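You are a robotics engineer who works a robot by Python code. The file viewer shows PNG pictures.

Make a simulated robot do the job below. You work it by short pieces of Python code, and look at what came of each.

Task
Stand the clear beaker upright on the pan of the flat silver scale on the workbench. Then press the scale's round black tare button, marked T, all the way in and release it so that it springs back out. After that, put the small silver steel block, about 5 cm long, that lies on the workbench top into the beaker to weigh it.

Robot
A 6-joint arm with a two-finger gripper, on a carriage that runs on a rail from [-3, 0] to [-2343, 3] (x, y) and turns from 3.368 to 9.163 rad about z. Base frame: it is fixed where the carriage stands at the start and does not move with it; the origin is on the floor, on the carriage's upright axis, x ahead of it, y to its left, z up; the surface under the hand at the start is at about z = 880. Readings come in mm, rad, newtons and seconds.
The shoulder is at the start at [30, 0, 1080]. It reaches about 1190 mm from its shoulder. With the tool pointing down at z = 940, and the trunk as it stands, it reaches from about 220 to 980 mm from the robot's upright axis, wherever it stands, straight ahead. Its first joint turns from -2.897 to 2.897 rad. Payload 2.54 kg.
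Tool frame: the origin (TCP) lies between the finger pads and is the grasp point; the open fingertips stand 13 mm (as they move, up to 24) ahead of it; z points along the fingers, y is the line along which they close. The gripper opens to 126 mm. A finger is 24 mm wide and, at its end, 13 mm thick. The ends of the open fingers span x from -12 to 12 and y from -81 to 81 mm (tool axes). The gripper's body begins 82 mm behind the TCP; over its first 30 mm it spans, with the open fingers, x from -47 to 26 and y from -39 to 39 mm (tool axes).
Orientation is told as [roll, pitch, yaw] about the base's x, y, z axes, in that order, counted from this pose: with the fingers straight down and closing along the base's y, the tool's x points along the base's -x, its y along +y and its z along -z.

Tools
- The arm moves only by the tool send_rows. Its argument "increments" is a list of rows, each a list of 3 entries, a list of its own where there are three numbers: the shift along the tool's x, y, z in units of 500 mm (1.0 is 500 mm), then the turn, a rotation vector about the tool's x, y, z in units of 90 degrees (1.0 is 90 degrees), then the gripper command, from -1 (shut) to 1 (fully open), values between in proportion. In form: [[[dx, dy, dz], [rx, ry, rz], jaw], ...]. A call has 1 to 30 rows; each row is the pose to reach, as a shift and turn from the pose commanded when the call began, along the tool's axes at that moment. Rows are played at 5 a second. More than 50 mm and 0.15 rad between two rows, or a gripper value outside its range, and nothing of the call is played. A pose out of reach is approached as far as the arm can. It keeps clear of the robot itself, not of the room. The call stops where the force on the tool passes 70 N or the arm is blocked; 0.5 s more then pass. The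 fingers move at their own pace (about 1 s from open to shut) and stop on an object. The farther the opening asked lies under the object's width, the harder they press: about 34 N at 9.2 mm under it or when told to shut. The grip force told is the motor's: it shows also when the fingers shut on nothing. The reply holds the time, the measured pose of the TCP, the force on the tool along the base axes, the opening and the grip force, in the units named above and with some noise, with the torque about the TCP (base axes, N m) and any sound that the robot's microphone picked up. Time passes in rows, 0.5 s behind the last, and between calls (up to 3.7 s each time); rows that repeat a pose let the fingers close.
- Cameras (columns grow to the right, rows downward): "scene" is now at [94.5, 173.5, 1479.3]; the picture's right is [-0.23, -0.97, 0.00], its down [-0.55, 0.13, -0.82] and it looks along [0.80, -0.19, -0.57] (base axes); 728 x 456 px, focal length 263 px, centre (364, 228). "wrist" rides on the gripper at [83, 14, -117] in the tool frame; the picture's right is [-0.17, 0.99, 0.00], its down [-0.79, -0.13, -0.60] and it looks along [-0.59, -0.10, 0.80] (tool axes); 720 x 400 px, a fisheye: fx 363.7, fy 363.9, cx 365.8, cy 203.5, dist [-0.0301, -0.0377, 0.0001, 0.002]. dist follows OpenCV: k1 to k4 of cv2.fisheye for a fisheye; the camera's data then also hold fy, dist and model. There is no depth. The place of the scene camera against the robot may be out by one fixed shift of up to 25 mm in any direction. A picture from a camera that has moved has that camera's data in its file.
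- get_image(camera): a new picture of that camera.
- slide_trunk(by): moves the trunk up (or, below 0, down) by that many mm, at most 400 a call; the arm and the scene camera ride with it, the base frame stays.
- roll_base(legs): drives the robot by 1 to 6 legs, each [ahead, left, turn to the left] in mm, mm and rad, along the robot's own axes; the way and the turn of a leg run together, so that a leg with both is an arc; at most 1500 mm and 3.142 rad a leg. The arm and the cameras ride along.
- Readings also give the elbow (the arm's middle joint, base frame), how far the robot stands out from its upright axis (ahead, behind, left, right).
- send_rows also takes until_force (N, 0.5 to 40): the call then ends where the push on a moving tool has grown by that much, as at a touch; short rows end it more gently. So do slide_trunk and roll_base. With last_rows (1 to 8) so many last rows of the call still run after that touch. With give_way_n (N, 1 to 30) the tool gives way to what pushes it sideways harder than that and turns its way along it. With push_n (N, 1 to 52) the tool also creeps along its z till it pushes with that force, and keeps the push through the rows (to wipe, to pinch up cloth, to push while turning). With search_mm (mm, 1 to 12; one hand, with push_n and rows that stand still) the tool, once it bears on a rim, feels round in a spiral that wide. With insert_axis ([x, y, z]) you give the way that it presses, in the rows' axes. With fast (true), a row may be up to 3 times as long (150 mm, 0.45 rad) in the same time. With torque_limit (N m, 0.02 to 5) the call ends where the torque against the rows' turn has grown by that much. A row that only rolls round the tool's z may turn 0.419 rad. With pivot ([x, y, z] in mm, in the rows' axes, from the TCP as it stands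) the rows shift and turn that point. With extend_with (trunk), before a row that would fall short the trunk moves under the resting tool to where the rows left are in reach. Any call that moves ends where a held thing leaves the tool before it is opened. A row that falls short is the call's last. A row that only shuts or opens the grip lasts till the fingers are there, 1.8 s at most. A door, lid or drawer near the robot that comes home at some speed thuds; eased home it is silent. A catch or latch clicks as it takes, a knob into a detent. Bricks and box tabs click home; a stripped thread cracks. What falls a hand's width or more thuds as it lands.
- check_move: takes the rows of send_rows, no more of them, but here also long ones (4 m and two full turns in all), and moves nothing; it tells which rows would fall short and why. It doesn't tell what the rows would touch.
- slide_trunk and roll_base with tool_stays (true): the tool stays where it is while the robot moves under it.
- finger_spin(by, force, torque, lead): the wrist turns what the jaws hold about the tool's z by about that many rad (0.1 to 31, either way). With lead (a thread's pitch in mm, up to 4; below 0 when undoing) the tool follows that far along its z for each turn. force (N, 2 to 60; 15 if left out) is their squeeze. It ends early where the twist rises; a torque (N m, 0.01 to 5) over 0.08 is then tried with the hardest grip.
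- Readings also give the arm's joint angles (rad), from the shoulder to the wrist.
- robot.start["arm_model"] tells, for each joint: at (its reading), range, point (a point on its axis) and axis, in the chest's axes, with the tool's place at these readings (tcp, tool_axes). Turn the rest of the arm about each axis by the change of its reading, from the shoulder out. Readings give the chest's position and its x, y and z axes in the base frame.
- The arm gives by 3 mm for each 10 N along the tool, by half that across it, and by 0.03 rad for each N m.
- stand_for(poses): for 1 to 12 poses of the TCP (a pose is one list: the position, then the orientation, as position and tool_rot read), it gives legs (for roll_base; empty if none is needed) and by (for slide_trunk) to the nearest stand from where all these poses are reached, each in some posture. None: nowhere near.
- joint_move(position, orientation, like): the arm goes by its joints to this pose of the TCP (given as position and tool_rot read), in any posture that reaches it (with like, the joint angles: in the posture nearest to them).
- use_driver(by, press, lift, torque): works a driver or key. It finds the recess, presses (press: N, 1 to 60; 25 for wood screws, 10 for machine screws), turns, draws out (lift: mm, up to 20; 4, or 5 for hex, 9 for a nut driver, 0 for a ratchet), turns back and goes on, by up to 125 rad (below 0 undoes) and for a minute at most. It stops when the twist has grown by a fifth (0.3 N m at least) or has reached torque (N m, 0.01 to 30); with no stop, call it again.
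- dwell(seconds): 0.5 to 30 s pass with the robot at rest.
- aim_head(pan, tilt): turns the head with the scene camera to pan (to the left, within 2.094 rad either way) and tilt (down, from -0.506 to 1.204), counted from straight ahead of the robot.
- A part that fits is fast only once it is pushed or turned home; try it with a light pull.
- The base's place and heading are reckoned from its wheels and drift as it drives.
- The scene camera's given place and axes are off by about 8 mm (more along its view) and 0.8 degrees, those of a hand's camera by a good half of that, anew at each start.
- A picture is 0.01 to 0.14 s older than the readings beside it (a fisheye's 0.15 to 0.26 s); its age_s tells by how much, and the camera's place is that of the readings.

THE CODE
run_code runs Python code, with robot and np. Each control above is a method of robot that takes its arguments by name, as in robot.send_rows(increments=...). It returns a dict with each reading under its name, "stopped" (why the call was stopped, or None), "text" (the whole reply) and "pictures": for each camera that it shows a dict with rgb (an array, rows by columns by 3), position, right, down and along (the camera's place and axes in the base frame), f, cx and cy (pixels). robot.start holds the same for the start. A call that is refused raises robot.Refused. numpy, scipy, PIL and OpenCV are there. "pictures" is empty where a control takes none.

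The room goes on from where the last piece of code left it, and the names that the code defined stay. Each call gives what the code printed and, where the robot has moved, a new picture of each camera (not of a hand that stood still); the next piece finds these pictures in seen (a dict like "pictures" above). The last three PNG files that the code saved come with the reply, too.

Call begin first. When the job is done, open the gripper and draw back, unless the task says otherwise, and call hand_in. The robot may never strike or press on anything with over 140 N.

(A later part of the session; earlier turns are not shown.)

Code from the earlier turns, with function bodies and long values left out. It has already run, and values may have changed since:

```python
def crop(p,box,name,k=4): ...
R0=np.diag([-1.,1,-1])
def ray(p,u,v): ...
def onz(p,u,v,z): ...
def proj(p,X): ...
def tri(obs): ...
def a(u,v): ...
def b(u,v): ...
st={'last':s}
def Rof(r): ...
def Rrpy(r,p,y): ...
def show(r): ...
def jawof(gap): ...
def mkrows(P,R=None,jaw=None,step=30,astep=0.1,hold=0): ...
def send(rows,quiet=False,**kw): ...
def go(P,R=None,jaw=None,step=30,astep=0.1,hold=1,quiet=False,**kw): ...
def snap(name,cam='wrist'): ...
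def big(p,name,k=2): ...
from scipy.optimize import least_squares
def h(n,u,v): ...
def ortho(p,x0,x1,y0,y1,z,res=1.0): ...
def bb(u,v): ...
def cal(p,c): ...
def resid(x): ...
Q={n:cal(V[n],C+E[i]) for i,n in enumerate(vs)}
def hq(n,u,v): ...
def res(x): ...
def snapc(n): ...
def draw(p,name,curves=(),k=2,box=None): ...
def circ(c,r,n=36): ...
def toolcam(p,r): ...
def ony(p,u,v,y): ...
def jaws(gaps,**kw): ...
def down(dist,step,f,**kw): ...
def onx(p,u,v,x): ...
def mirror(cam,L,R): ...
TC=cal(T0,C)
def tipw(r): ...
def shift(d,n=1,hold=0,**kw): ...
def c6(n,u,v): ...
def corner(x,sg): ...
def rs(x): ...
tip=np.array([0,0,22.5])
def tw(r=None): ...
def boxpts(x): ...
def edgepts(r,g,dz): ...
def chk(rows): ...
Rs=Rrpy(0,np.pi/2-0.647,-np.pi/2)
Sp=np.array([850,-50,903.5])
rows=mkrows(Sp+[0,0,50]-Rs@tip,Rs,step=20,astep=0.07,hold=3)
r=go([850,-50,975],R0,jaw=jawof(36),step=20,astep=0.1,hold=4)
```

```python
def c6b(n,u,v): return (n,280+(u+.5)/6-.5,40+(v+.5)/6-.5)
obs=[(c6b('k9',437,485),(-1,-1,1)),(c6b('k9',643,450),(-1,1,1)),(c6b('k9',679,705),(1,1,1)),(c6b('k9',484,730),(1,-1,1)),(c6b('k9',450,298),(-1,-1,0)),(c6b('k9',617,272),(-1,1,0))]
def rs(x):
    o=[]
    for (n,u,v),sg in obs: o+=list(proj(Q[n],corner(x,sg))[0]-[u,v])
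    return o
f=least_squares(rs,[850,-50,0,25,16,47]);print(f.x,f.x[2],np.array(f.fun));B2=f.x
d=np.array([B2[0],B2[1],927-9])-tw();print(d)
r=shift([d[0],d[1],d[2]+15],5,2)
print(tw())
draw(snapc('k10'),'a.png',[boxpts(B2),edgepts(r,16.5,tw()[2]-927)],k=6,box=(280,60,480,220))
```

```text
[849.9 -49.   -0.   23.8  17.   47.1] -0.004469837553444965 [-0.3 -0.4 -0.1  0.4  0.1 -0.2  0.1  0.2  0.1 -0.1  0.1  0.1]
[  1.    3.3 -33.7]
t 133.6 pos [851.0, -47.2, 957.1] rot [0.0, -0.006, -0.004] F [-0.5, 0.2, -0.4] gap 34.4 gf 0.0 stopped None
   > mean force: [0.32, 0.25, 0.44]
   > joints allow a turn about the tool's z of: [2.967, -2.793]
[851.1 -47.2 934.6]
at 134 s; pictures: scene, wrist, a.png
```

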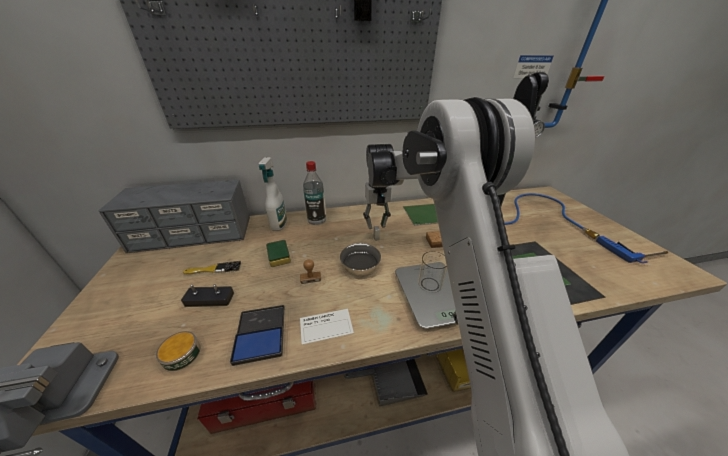

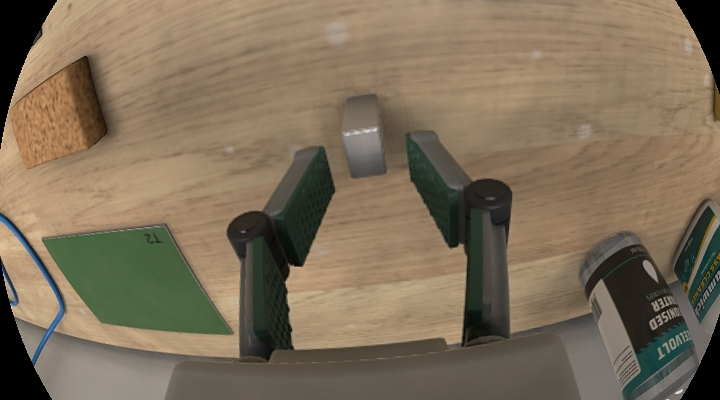

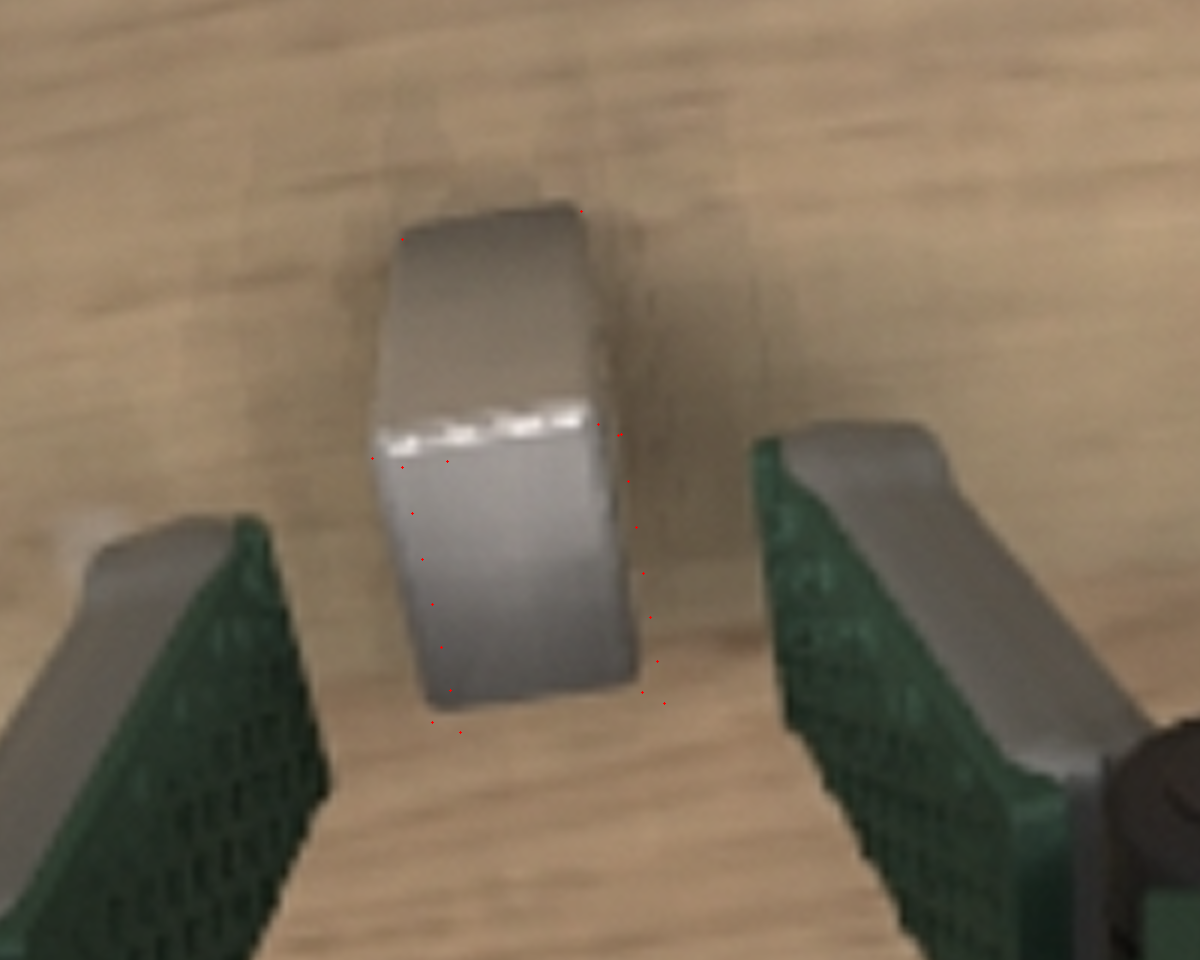

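```python
r=shift([-1.8,-1.5,-17],9,2,until_force=3);print(tw())
draw(snapc('k11'),'a.png',[],k=6,box=(280,80,480,240))
r=jaws([30,26,22,19,16,13,10,8,8,8])
G2=r
draw(snapc('k12'),'b.png',[],k=6,box=(280,80,480,240))
r=shift([0,0,15],6,4)
draw(snapc('k13'),'c.png',[],k=6,box=(280,80,480,240))
```

```text
t 136.0 pos [848.8, -48.8, 939.6] rot [0.0, -0.006, -0.004] F [-0.6, -0.3, -0.2] gap 34.6 gf 0.1 stopped None
   > mean force: [0.52, 0.01, -0.36]
   > joints allow a turn about the tool's z of: [2.967, -2.793]
[848.9 -48.8 917.1]
t 139.0 pos [848.8, -48.9, 939.5] rot [0.0, -0.006, -0.004] F [0.4, 0.3, -0.3] gap 17.2 gf 33.4 stopped None
   > mean force: [0.16, -0.01, 0.1]
   > joints allow a turn about the tool's z of: [2.967, -2.793]
t 141.1 pos [847.7, -49.3, 954.6] rot [0.0, -0.006, -0.004] F [0.3, -0.5, -0.8] gap 17.2 gf 33.3 stopped None
   > mean force: [0.08, 0.07, -1.52]
   > joints allow a turn about the tool's z of: [2.967, -2.793]
at 141 s; pictures: scene, wrist, a.png, b.png, c.png
```

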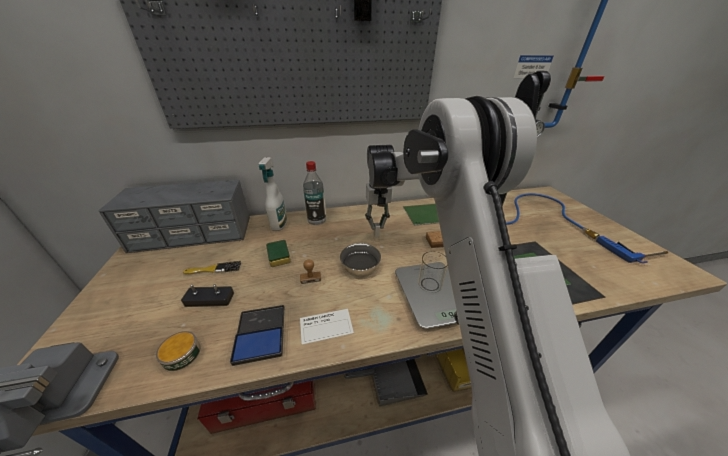

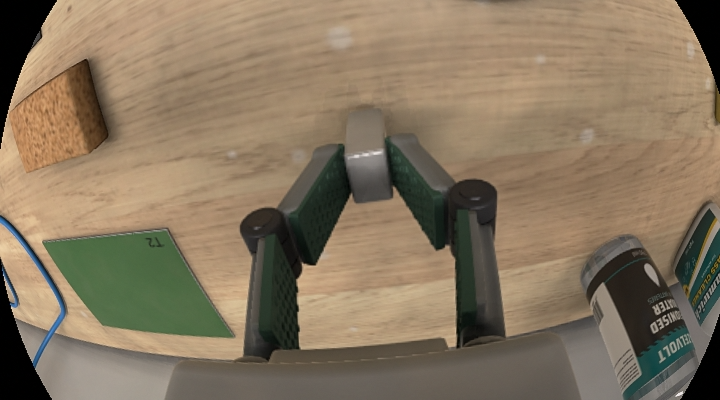

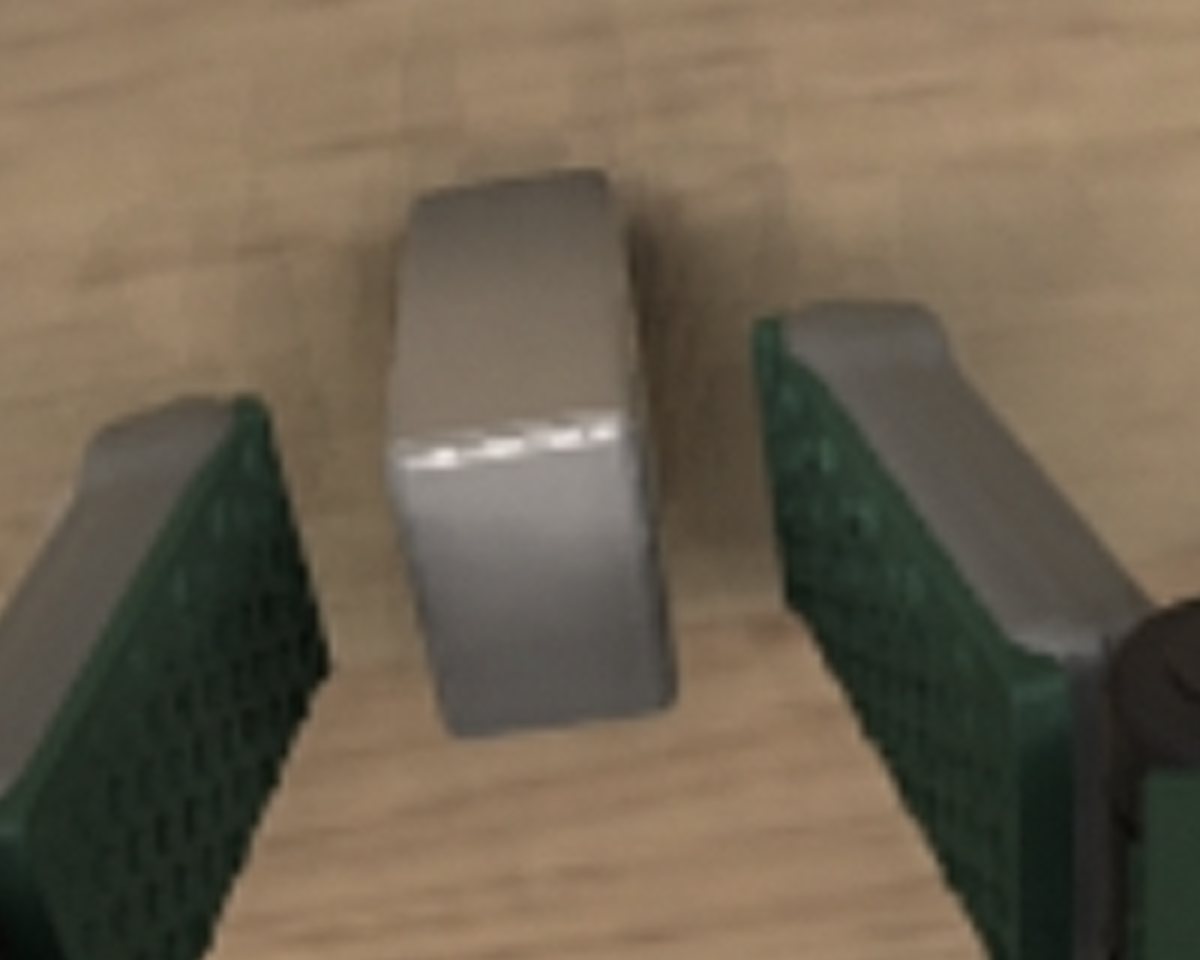

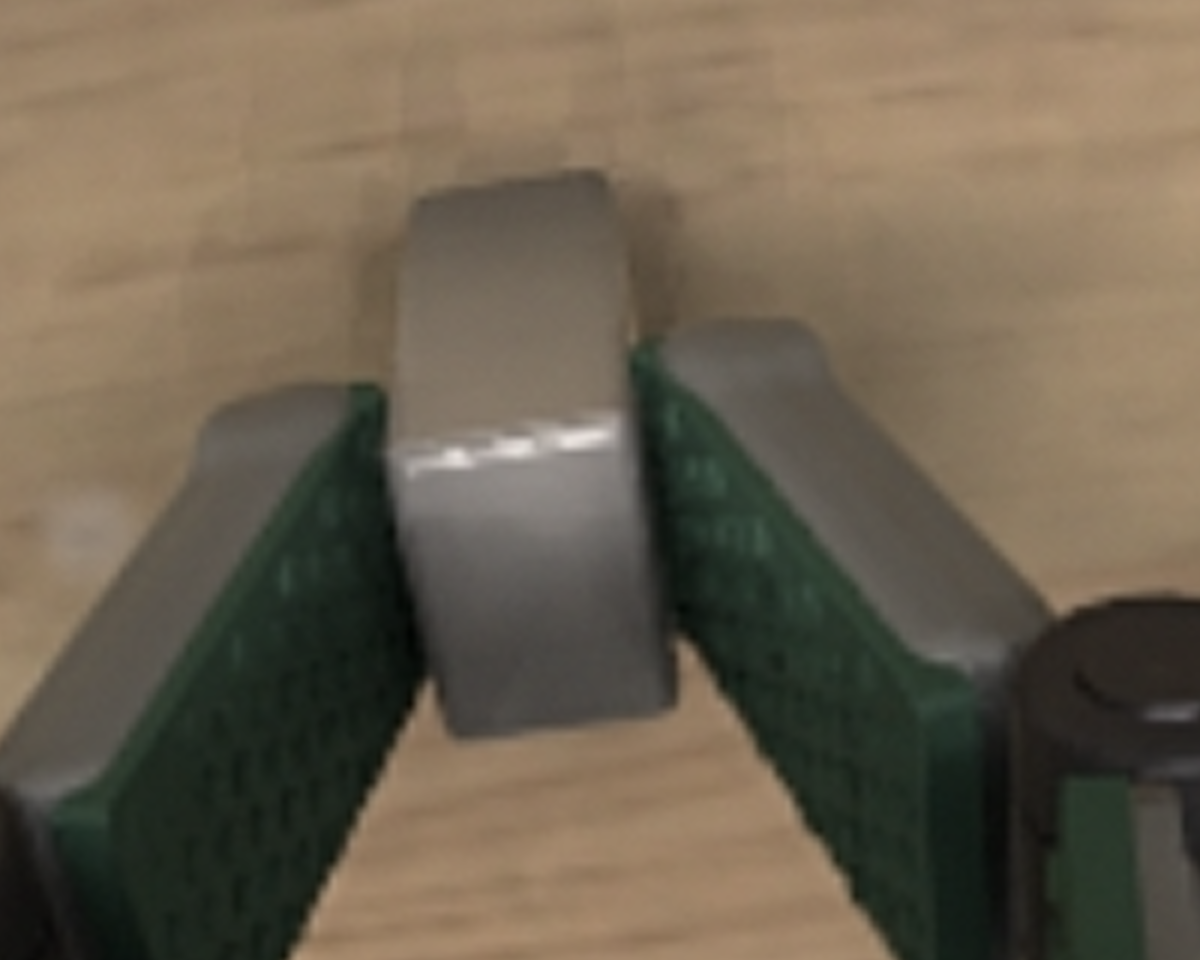

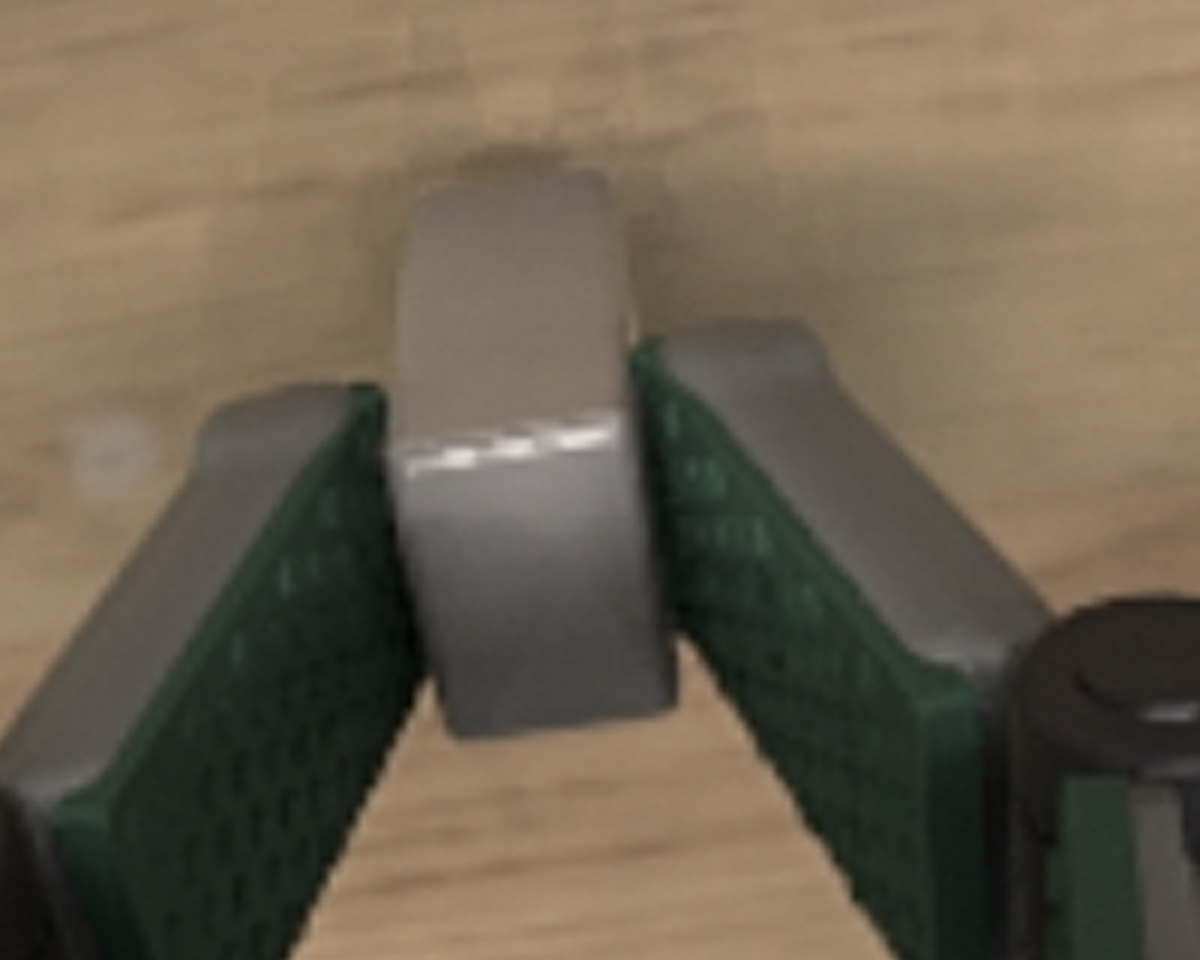

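```python
r=go([840,-55,1080],R0,step=15,hold=0,quiet=True)
r=go([581,-139.5,1080],R0,step=20,hold=2,quiet=True)
r=go([581,-139.5,1060],R0,step=7,hold=4)
Bk=np.array([581,-139.5,990.])
draw(snapc('d1'),'a.png',[circ(Bk,34.6),circ(Bk-[0,0,92],33)],k=5,box=(260,20,480,240))
```

```text
t 148.2 pos [583.6, -140.2, 1058.7] rot [-0.005, 0.001, 0.006] F [-0.9, -0.1, -1.9] gap 17.2 gf 33.7 stopped None
   > mean force: [0.14, -0.17, -1.86]
   > joints allow a turn about the tool's z of: [3.142, -2.618]
at 148 s; pictures: scene, wrist, a.png
```

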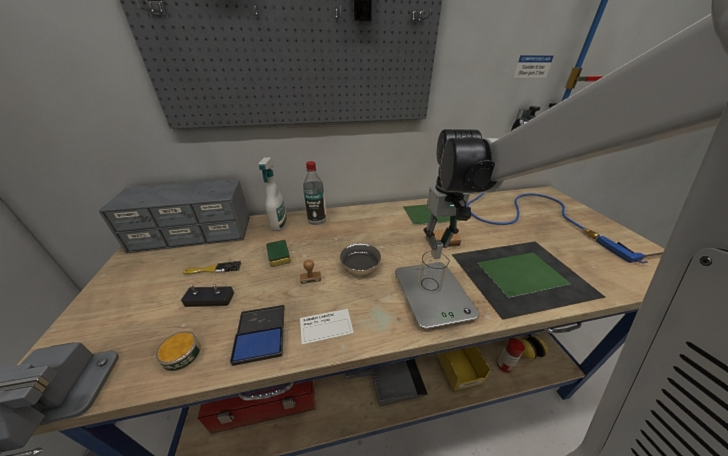

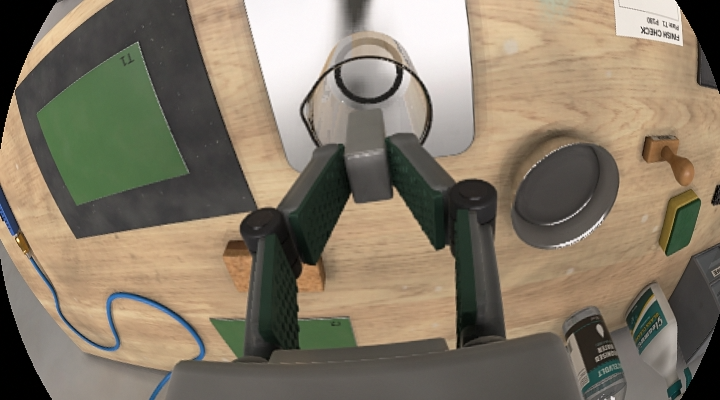

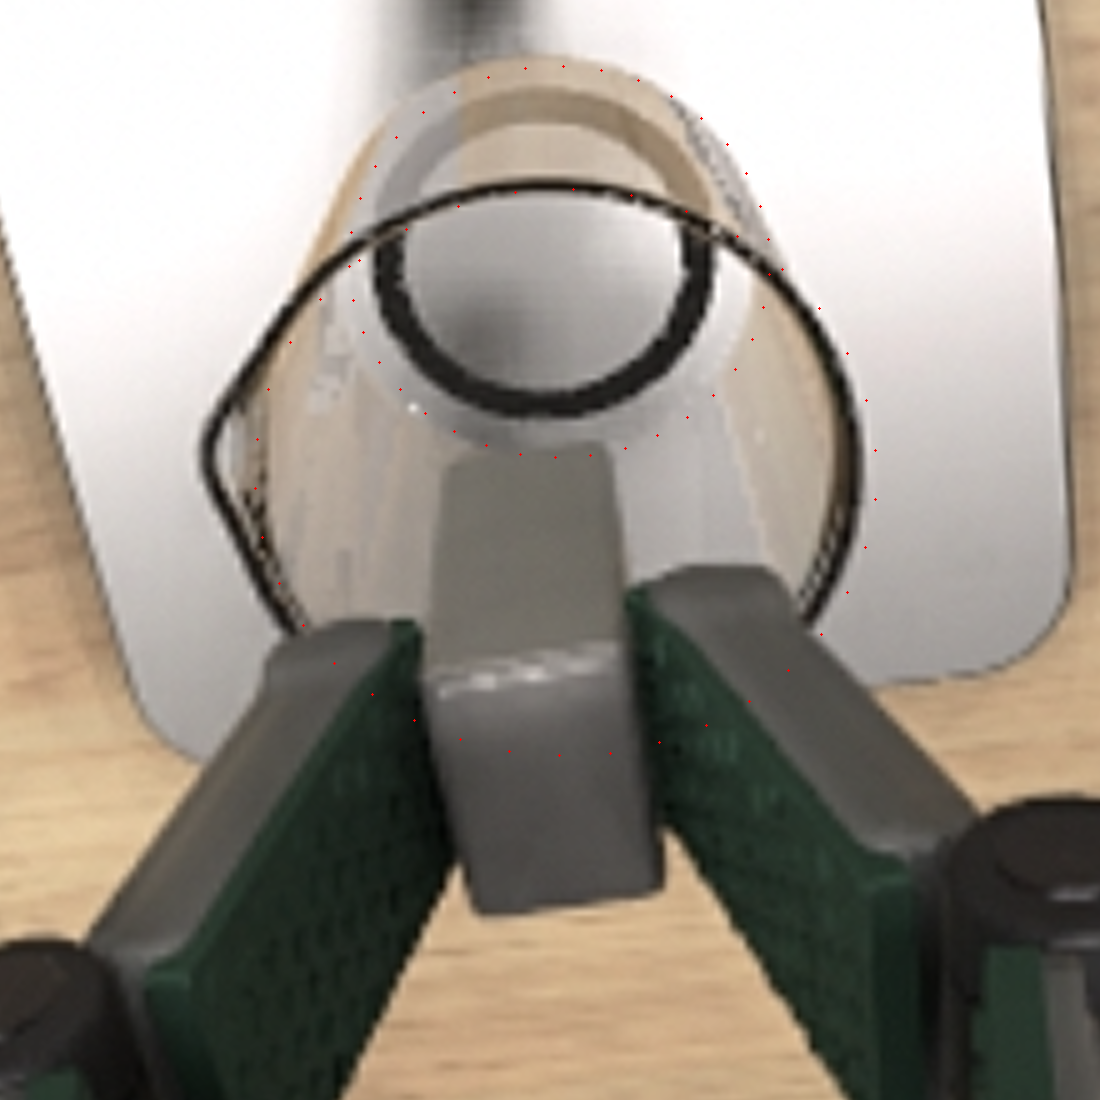

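```python
def c5(u,v): return (260+(u+.5)/5-.5,20+(v+.5)/5-.5)
def fitrim(p,pp,z=990,fix=True):
    X=np.array([onz(p,u,v,z) for u,v in pp])
    ff=least_squares(lambda x:np.hypot(X[:,0]-x[0],X[:,1]-x[1])-x[2],[581,-140,35]);return ff.x,ff.fun
pp=[c5(*q) for q in [(550,184),(420,210),(330,265),(680,207),(790,285),(857,440),(845,555),(812,617),(298,630)]]
print(fitrim(Q['d1'],pp))
pp=[c5(*q) for q in [(545,87),(373,250),(716,255),(545,420),(420,370),(670,370)]]
print(fitrim(Q['d1'],pp,899))
for x in (12,9):
    for q in [(778,580),(808,633),(900,730),(980,810),(265,668),(260,695),(170,825),(90,942)]:
        u,v=c5(*q);print(x,onx(TC,2*u+.5,2*v+.5,x))
```

```text
(array([ 579.9, -141.1,   34.4]), array([-0.2, -0.1,  0.1,  0.2,  0.1, -0.2,  0.1, -0. , -0. ]))
(array([ 578.9, -141.5,   27.4]), array([ 0.6, -0.6, -0.6,  0.4,  0.1,  0.1]))
12 [12.  21.6 19.9]
12 [12.  22.8  9.9]
12 [12.  27.4 -6.3]
12 [ 12.   30.9 -17.6]
12 [ 12.  -21.9  17.7]
12 [ 12.  -21.7  13. ]
12 [ 12.  -26.3  -5.1]
12 [ 12.  -29.9 -18.8]
9 [ 9.  22.  25.9]
9 [ 9.  23.3 15.5]
9 [ 9.  28.1 -1.4]
9 [  9.   31.7 -13.2]
9 [  9.  -23.5  23.7]
9 [  9.  -23.3  18.7]
9 [  9.  -28.1  -0.2]
9 [  9.  -31.8 -14.5]
at 148 s; pictures: none, as the robot has not moved
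```

```python
Bk=np.array([579.7,-141.2,990.])
r=go([Bk[0],Bk[1],1058],R0,hold=2)
r=go([Bk[0],Bk[1],1014],R0,step=4,hold=3,until_force=2.5)
draw(snapc('d2'),'a.png',[circ(Bk,34.4)],k=5,box=(260,40,480,260))
```

```text
t 148.9 pos [579.1, -140.9, 1058.1] rot [0.003, 0.0, -0.004] F [0.2, 0.2, -2.4] gap 17.2 gf 33.5 stopped None
   > mean force: [-0.04, -0.23, -1.55]
   > joints allow a turn about the tool's z of: [3.142, -2.618]
t 152.1 pos [580.2, -140.4, 1015.0] rot [0.003, 0.0, -0.002] F [0.2, 0.1, -2.1] gap 17.2 gf 33.7 stopped None
   > mean force: [-0.02, 0.56, -1.89]
   > joints allow a turn about the tool's z of: [3.142, -2.618]
at 152 s; pictures: scene, wrist, a.png
```

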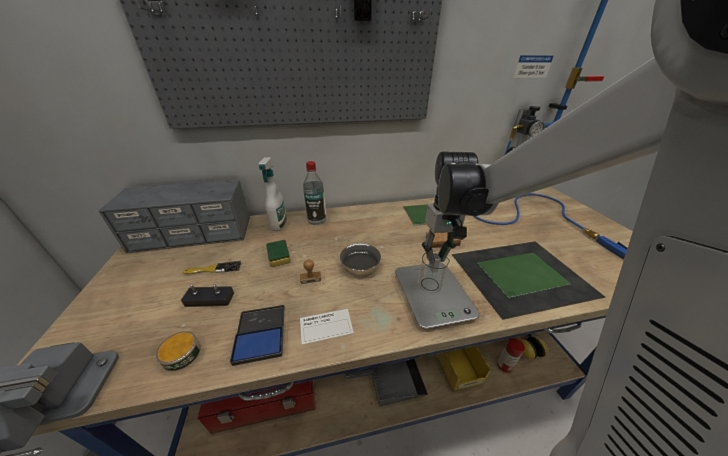

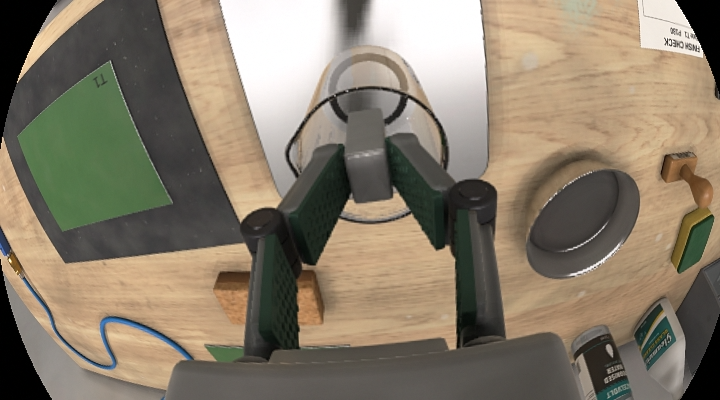

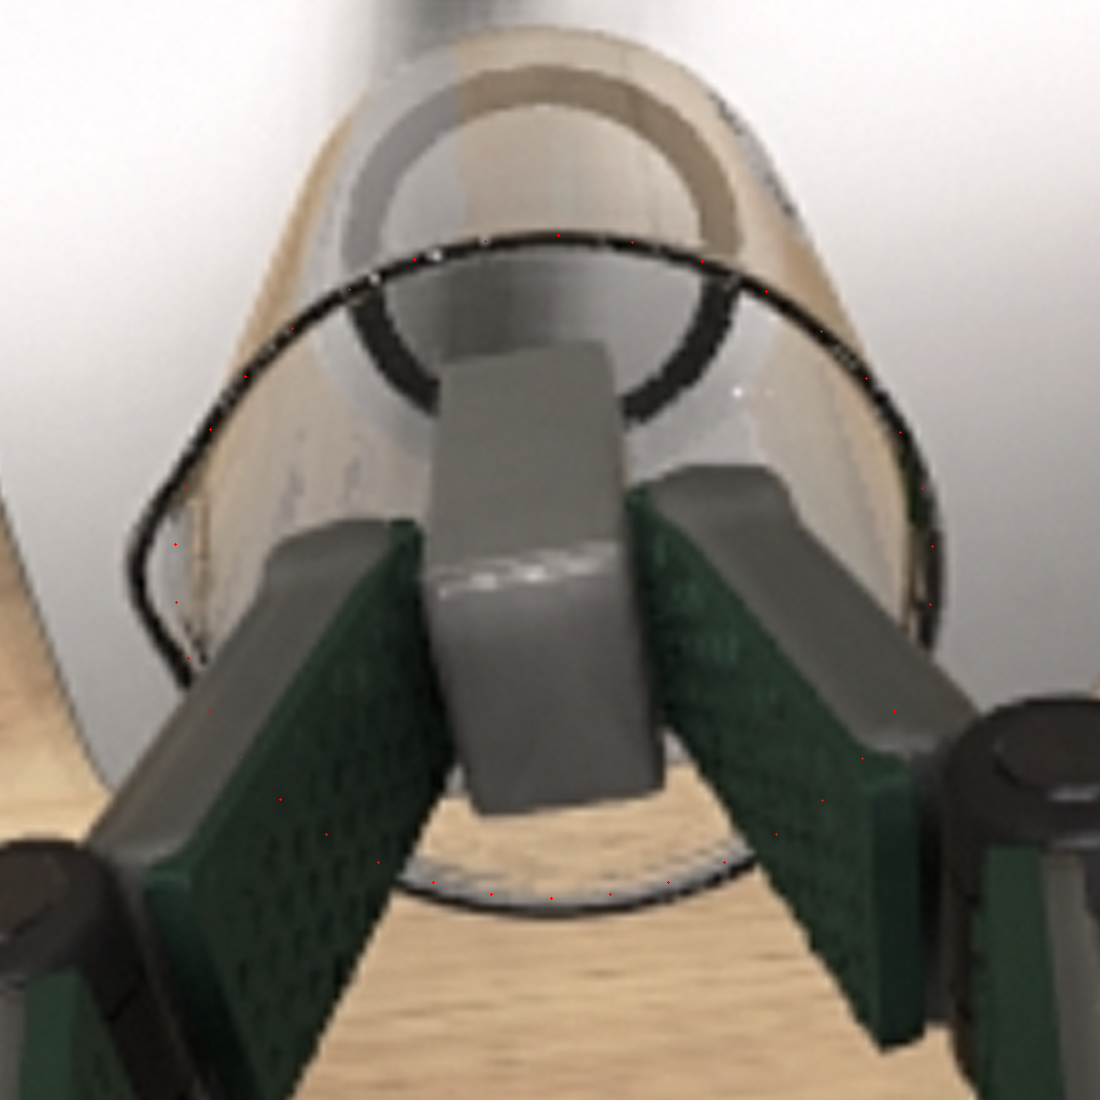

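```python
def c5b(u,v): return (260+(u+.5)/5-.5,40+(v+.5)/5-.5)
pp=[c5b(*q) for q in [(555,238),(400,266),(280,342),(720,270),(850,357),(934,560),(555,910),(420,889),(720,874)]]
x,e_=fitrim(Q['d2'],pp);print(x,e_,st['last']['position'])
d=np.r_[x[:2]-np.array(st['last']['position'][:2]),0];print(d)
r=shift(d,1,1)
r=down(22,1.0,2.0)
r=robot.dwell(seconds=0.8);st['last']=r;show(r)
draw(snapc('d3'),'a.png',[circ(Bk,34.4)],k=5,box=(250,60,490,280))
crop(snap('s','scene'),(390,220,490,335),'b.png',8)
```

```text
[ 580.5 -141.4   35. ] [ 0.   0.1 -0.2  0.1  0.2 -0.2  0.2 -0.  -0.1] [580.2, -140.4, 1015.0]
[ 0.3 -1.   0. ]
t 152.7 pos [580.0, -142.5, 1016.1] rot [0.003, 0.0, -0.002] F [-0.4, 0.9, -1.2] gap 17.2 gf 33.7 stopped None
   > joints allow a turn about the tool's z of: [3.142, -2.618]
t 157.5 pos [581.1, -141.5, 993.3] rot [0.003, 0.0, -0.002] F [0.8, -0.7, -1.8] gap 17.2 gf 33.6 stopped None
   > joints allow a turn about the tool's z of: [3.142, -2.618]
t 158.3 pos [581.2, -141.5, 993.2] rot [0.003, 0.0, -0.004] F [0.5, 1.0, -1.8] gap 17.2 gf 33.7 stopped None
   > mean force: [-0.13, 0.17, -1.63]
at 158 s; pictures: scene, wrist, a.png, b.png
```

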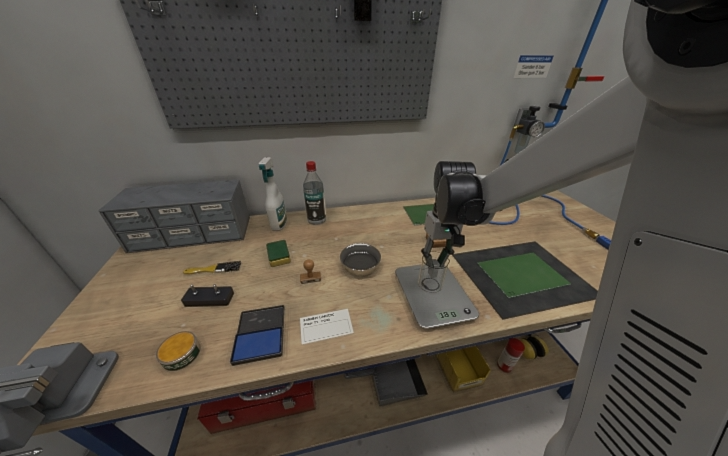

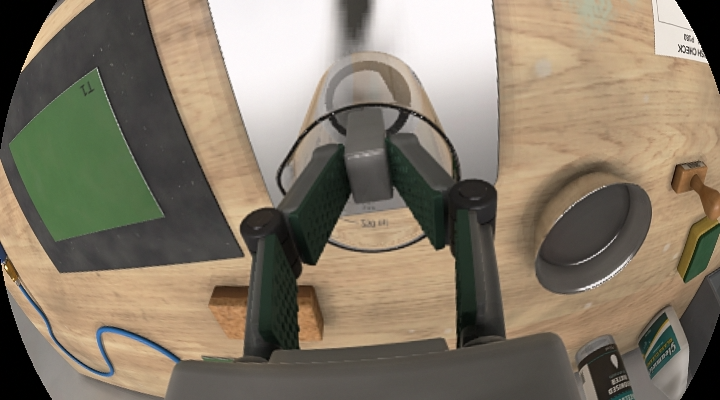

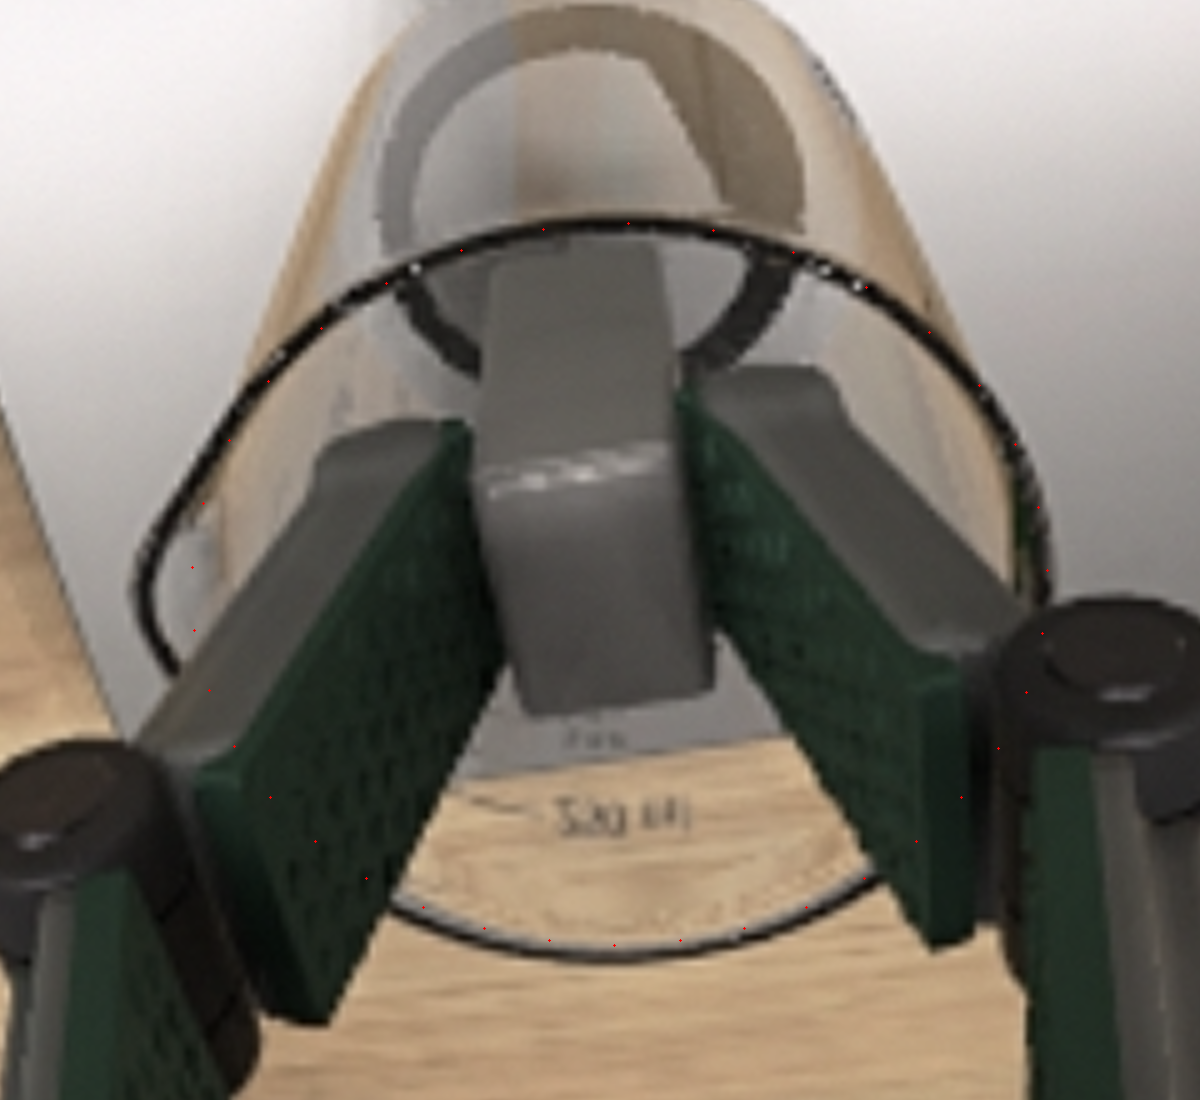

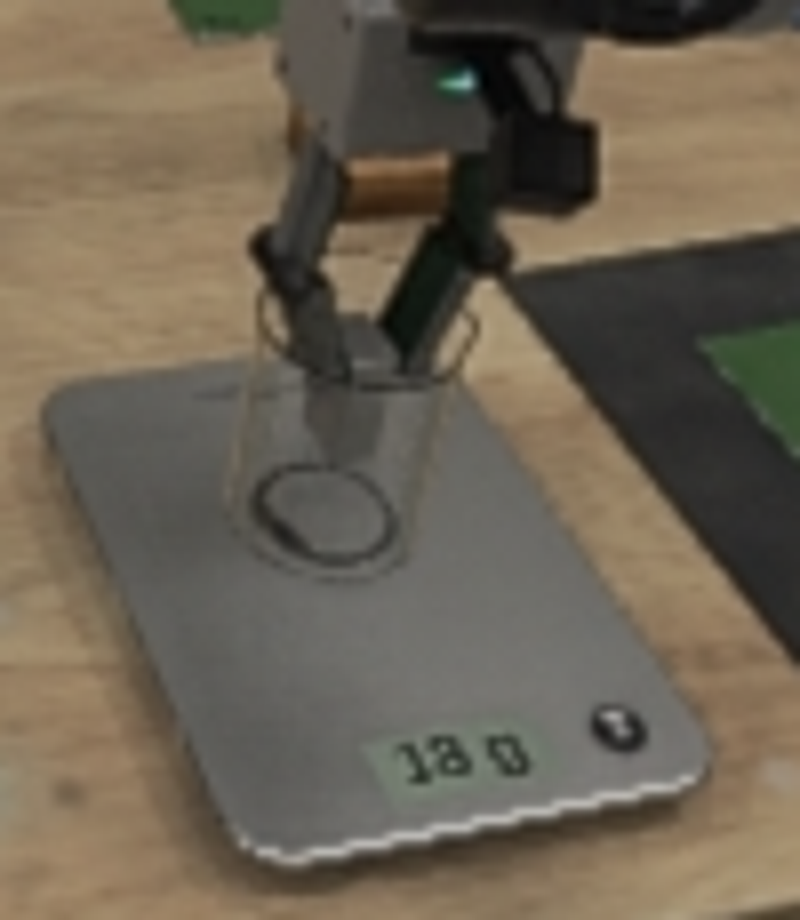

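```python
r=shift([-0.5,-0.7,5],4,3)
draw(snapc('d4'),'a.png',[circ(Bk,34.4)],k=5,box=(250,40,490,280))
crop(snap('s','scene'),(390,220,490,335),'b.png',8)
```

```text
t 159.7 pos [580.3, -141.5, 998.3] rot [0.003, 0.0, -0.002] F [-0.5, -0.4, -1.8] gap 17.2 gf 33.9 stopped None
   > mean force: [0.05, 0.06, -1.62]
   > joints allow a turn about the tool's z of: [3.142, -2.618]
at 160 s; pictures: scene, wrist, a.png, b.png
```

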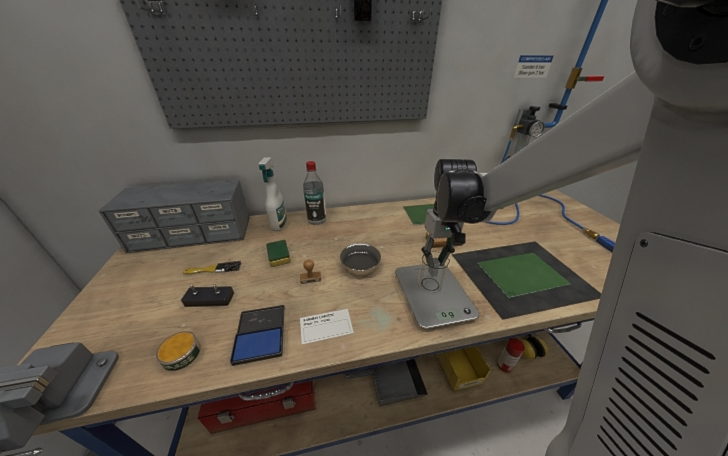

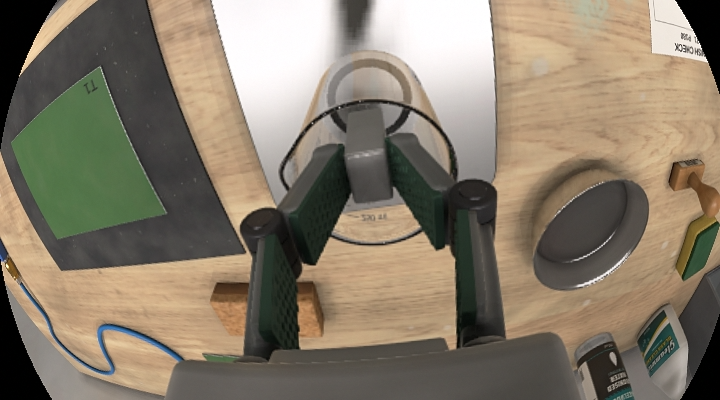

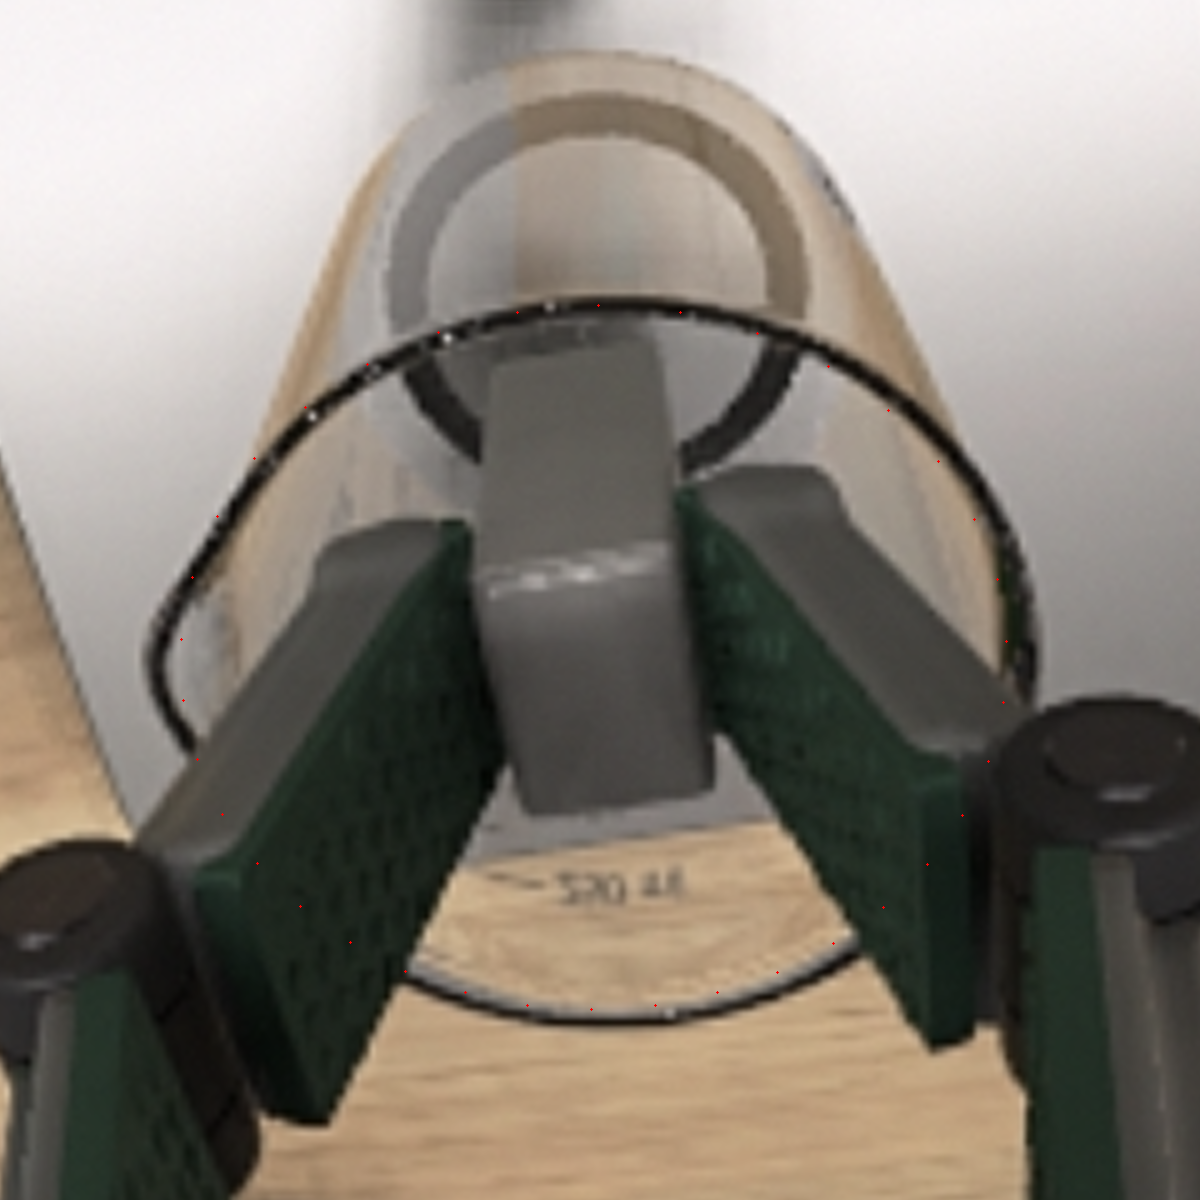

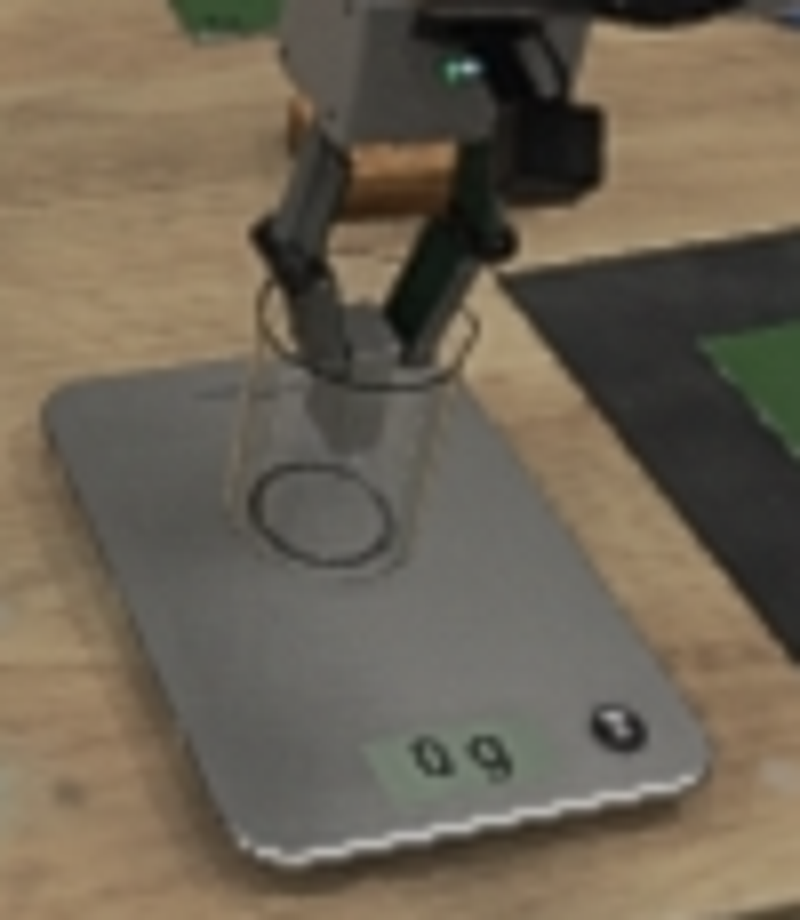

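```python
r=jaws([12,12,12,15.5,15.5,15.5])
r=jaws([18.8]*6)
draw(snapc('d5'),'a.png',[circ(Bk,34.4)],k=5,box=(250,40,490,280))
crop(snap('s','scene'),(390,220,490,335),'b.png',8)
```

```text
t 161.1 pos [580.4, -141.5, 998.2] rot [0.003, 0.0, -0.002] F [0.7, -1.0, -1.5] gap 17.7 gf 13.6 stopped None
   > mean force: [-0.11, -0.23, -1.48]
   > joints allow a turn about the tool's z of: [3.142, -2.618]
t 162.5 pos [580.5, -141.5, 998.3] rot [0.003, 0.0, -0.004] F [0.4, -1.0, -0.3] gap 17.7 gf 0.1 stopped None
   > mean force: [-0.07, 0.01, 0.04]
   > joints allow a turn about the tool's z of: [3.142, -2.618]
at 163 s; pictures: scene, wrist, a.png, b.png
```

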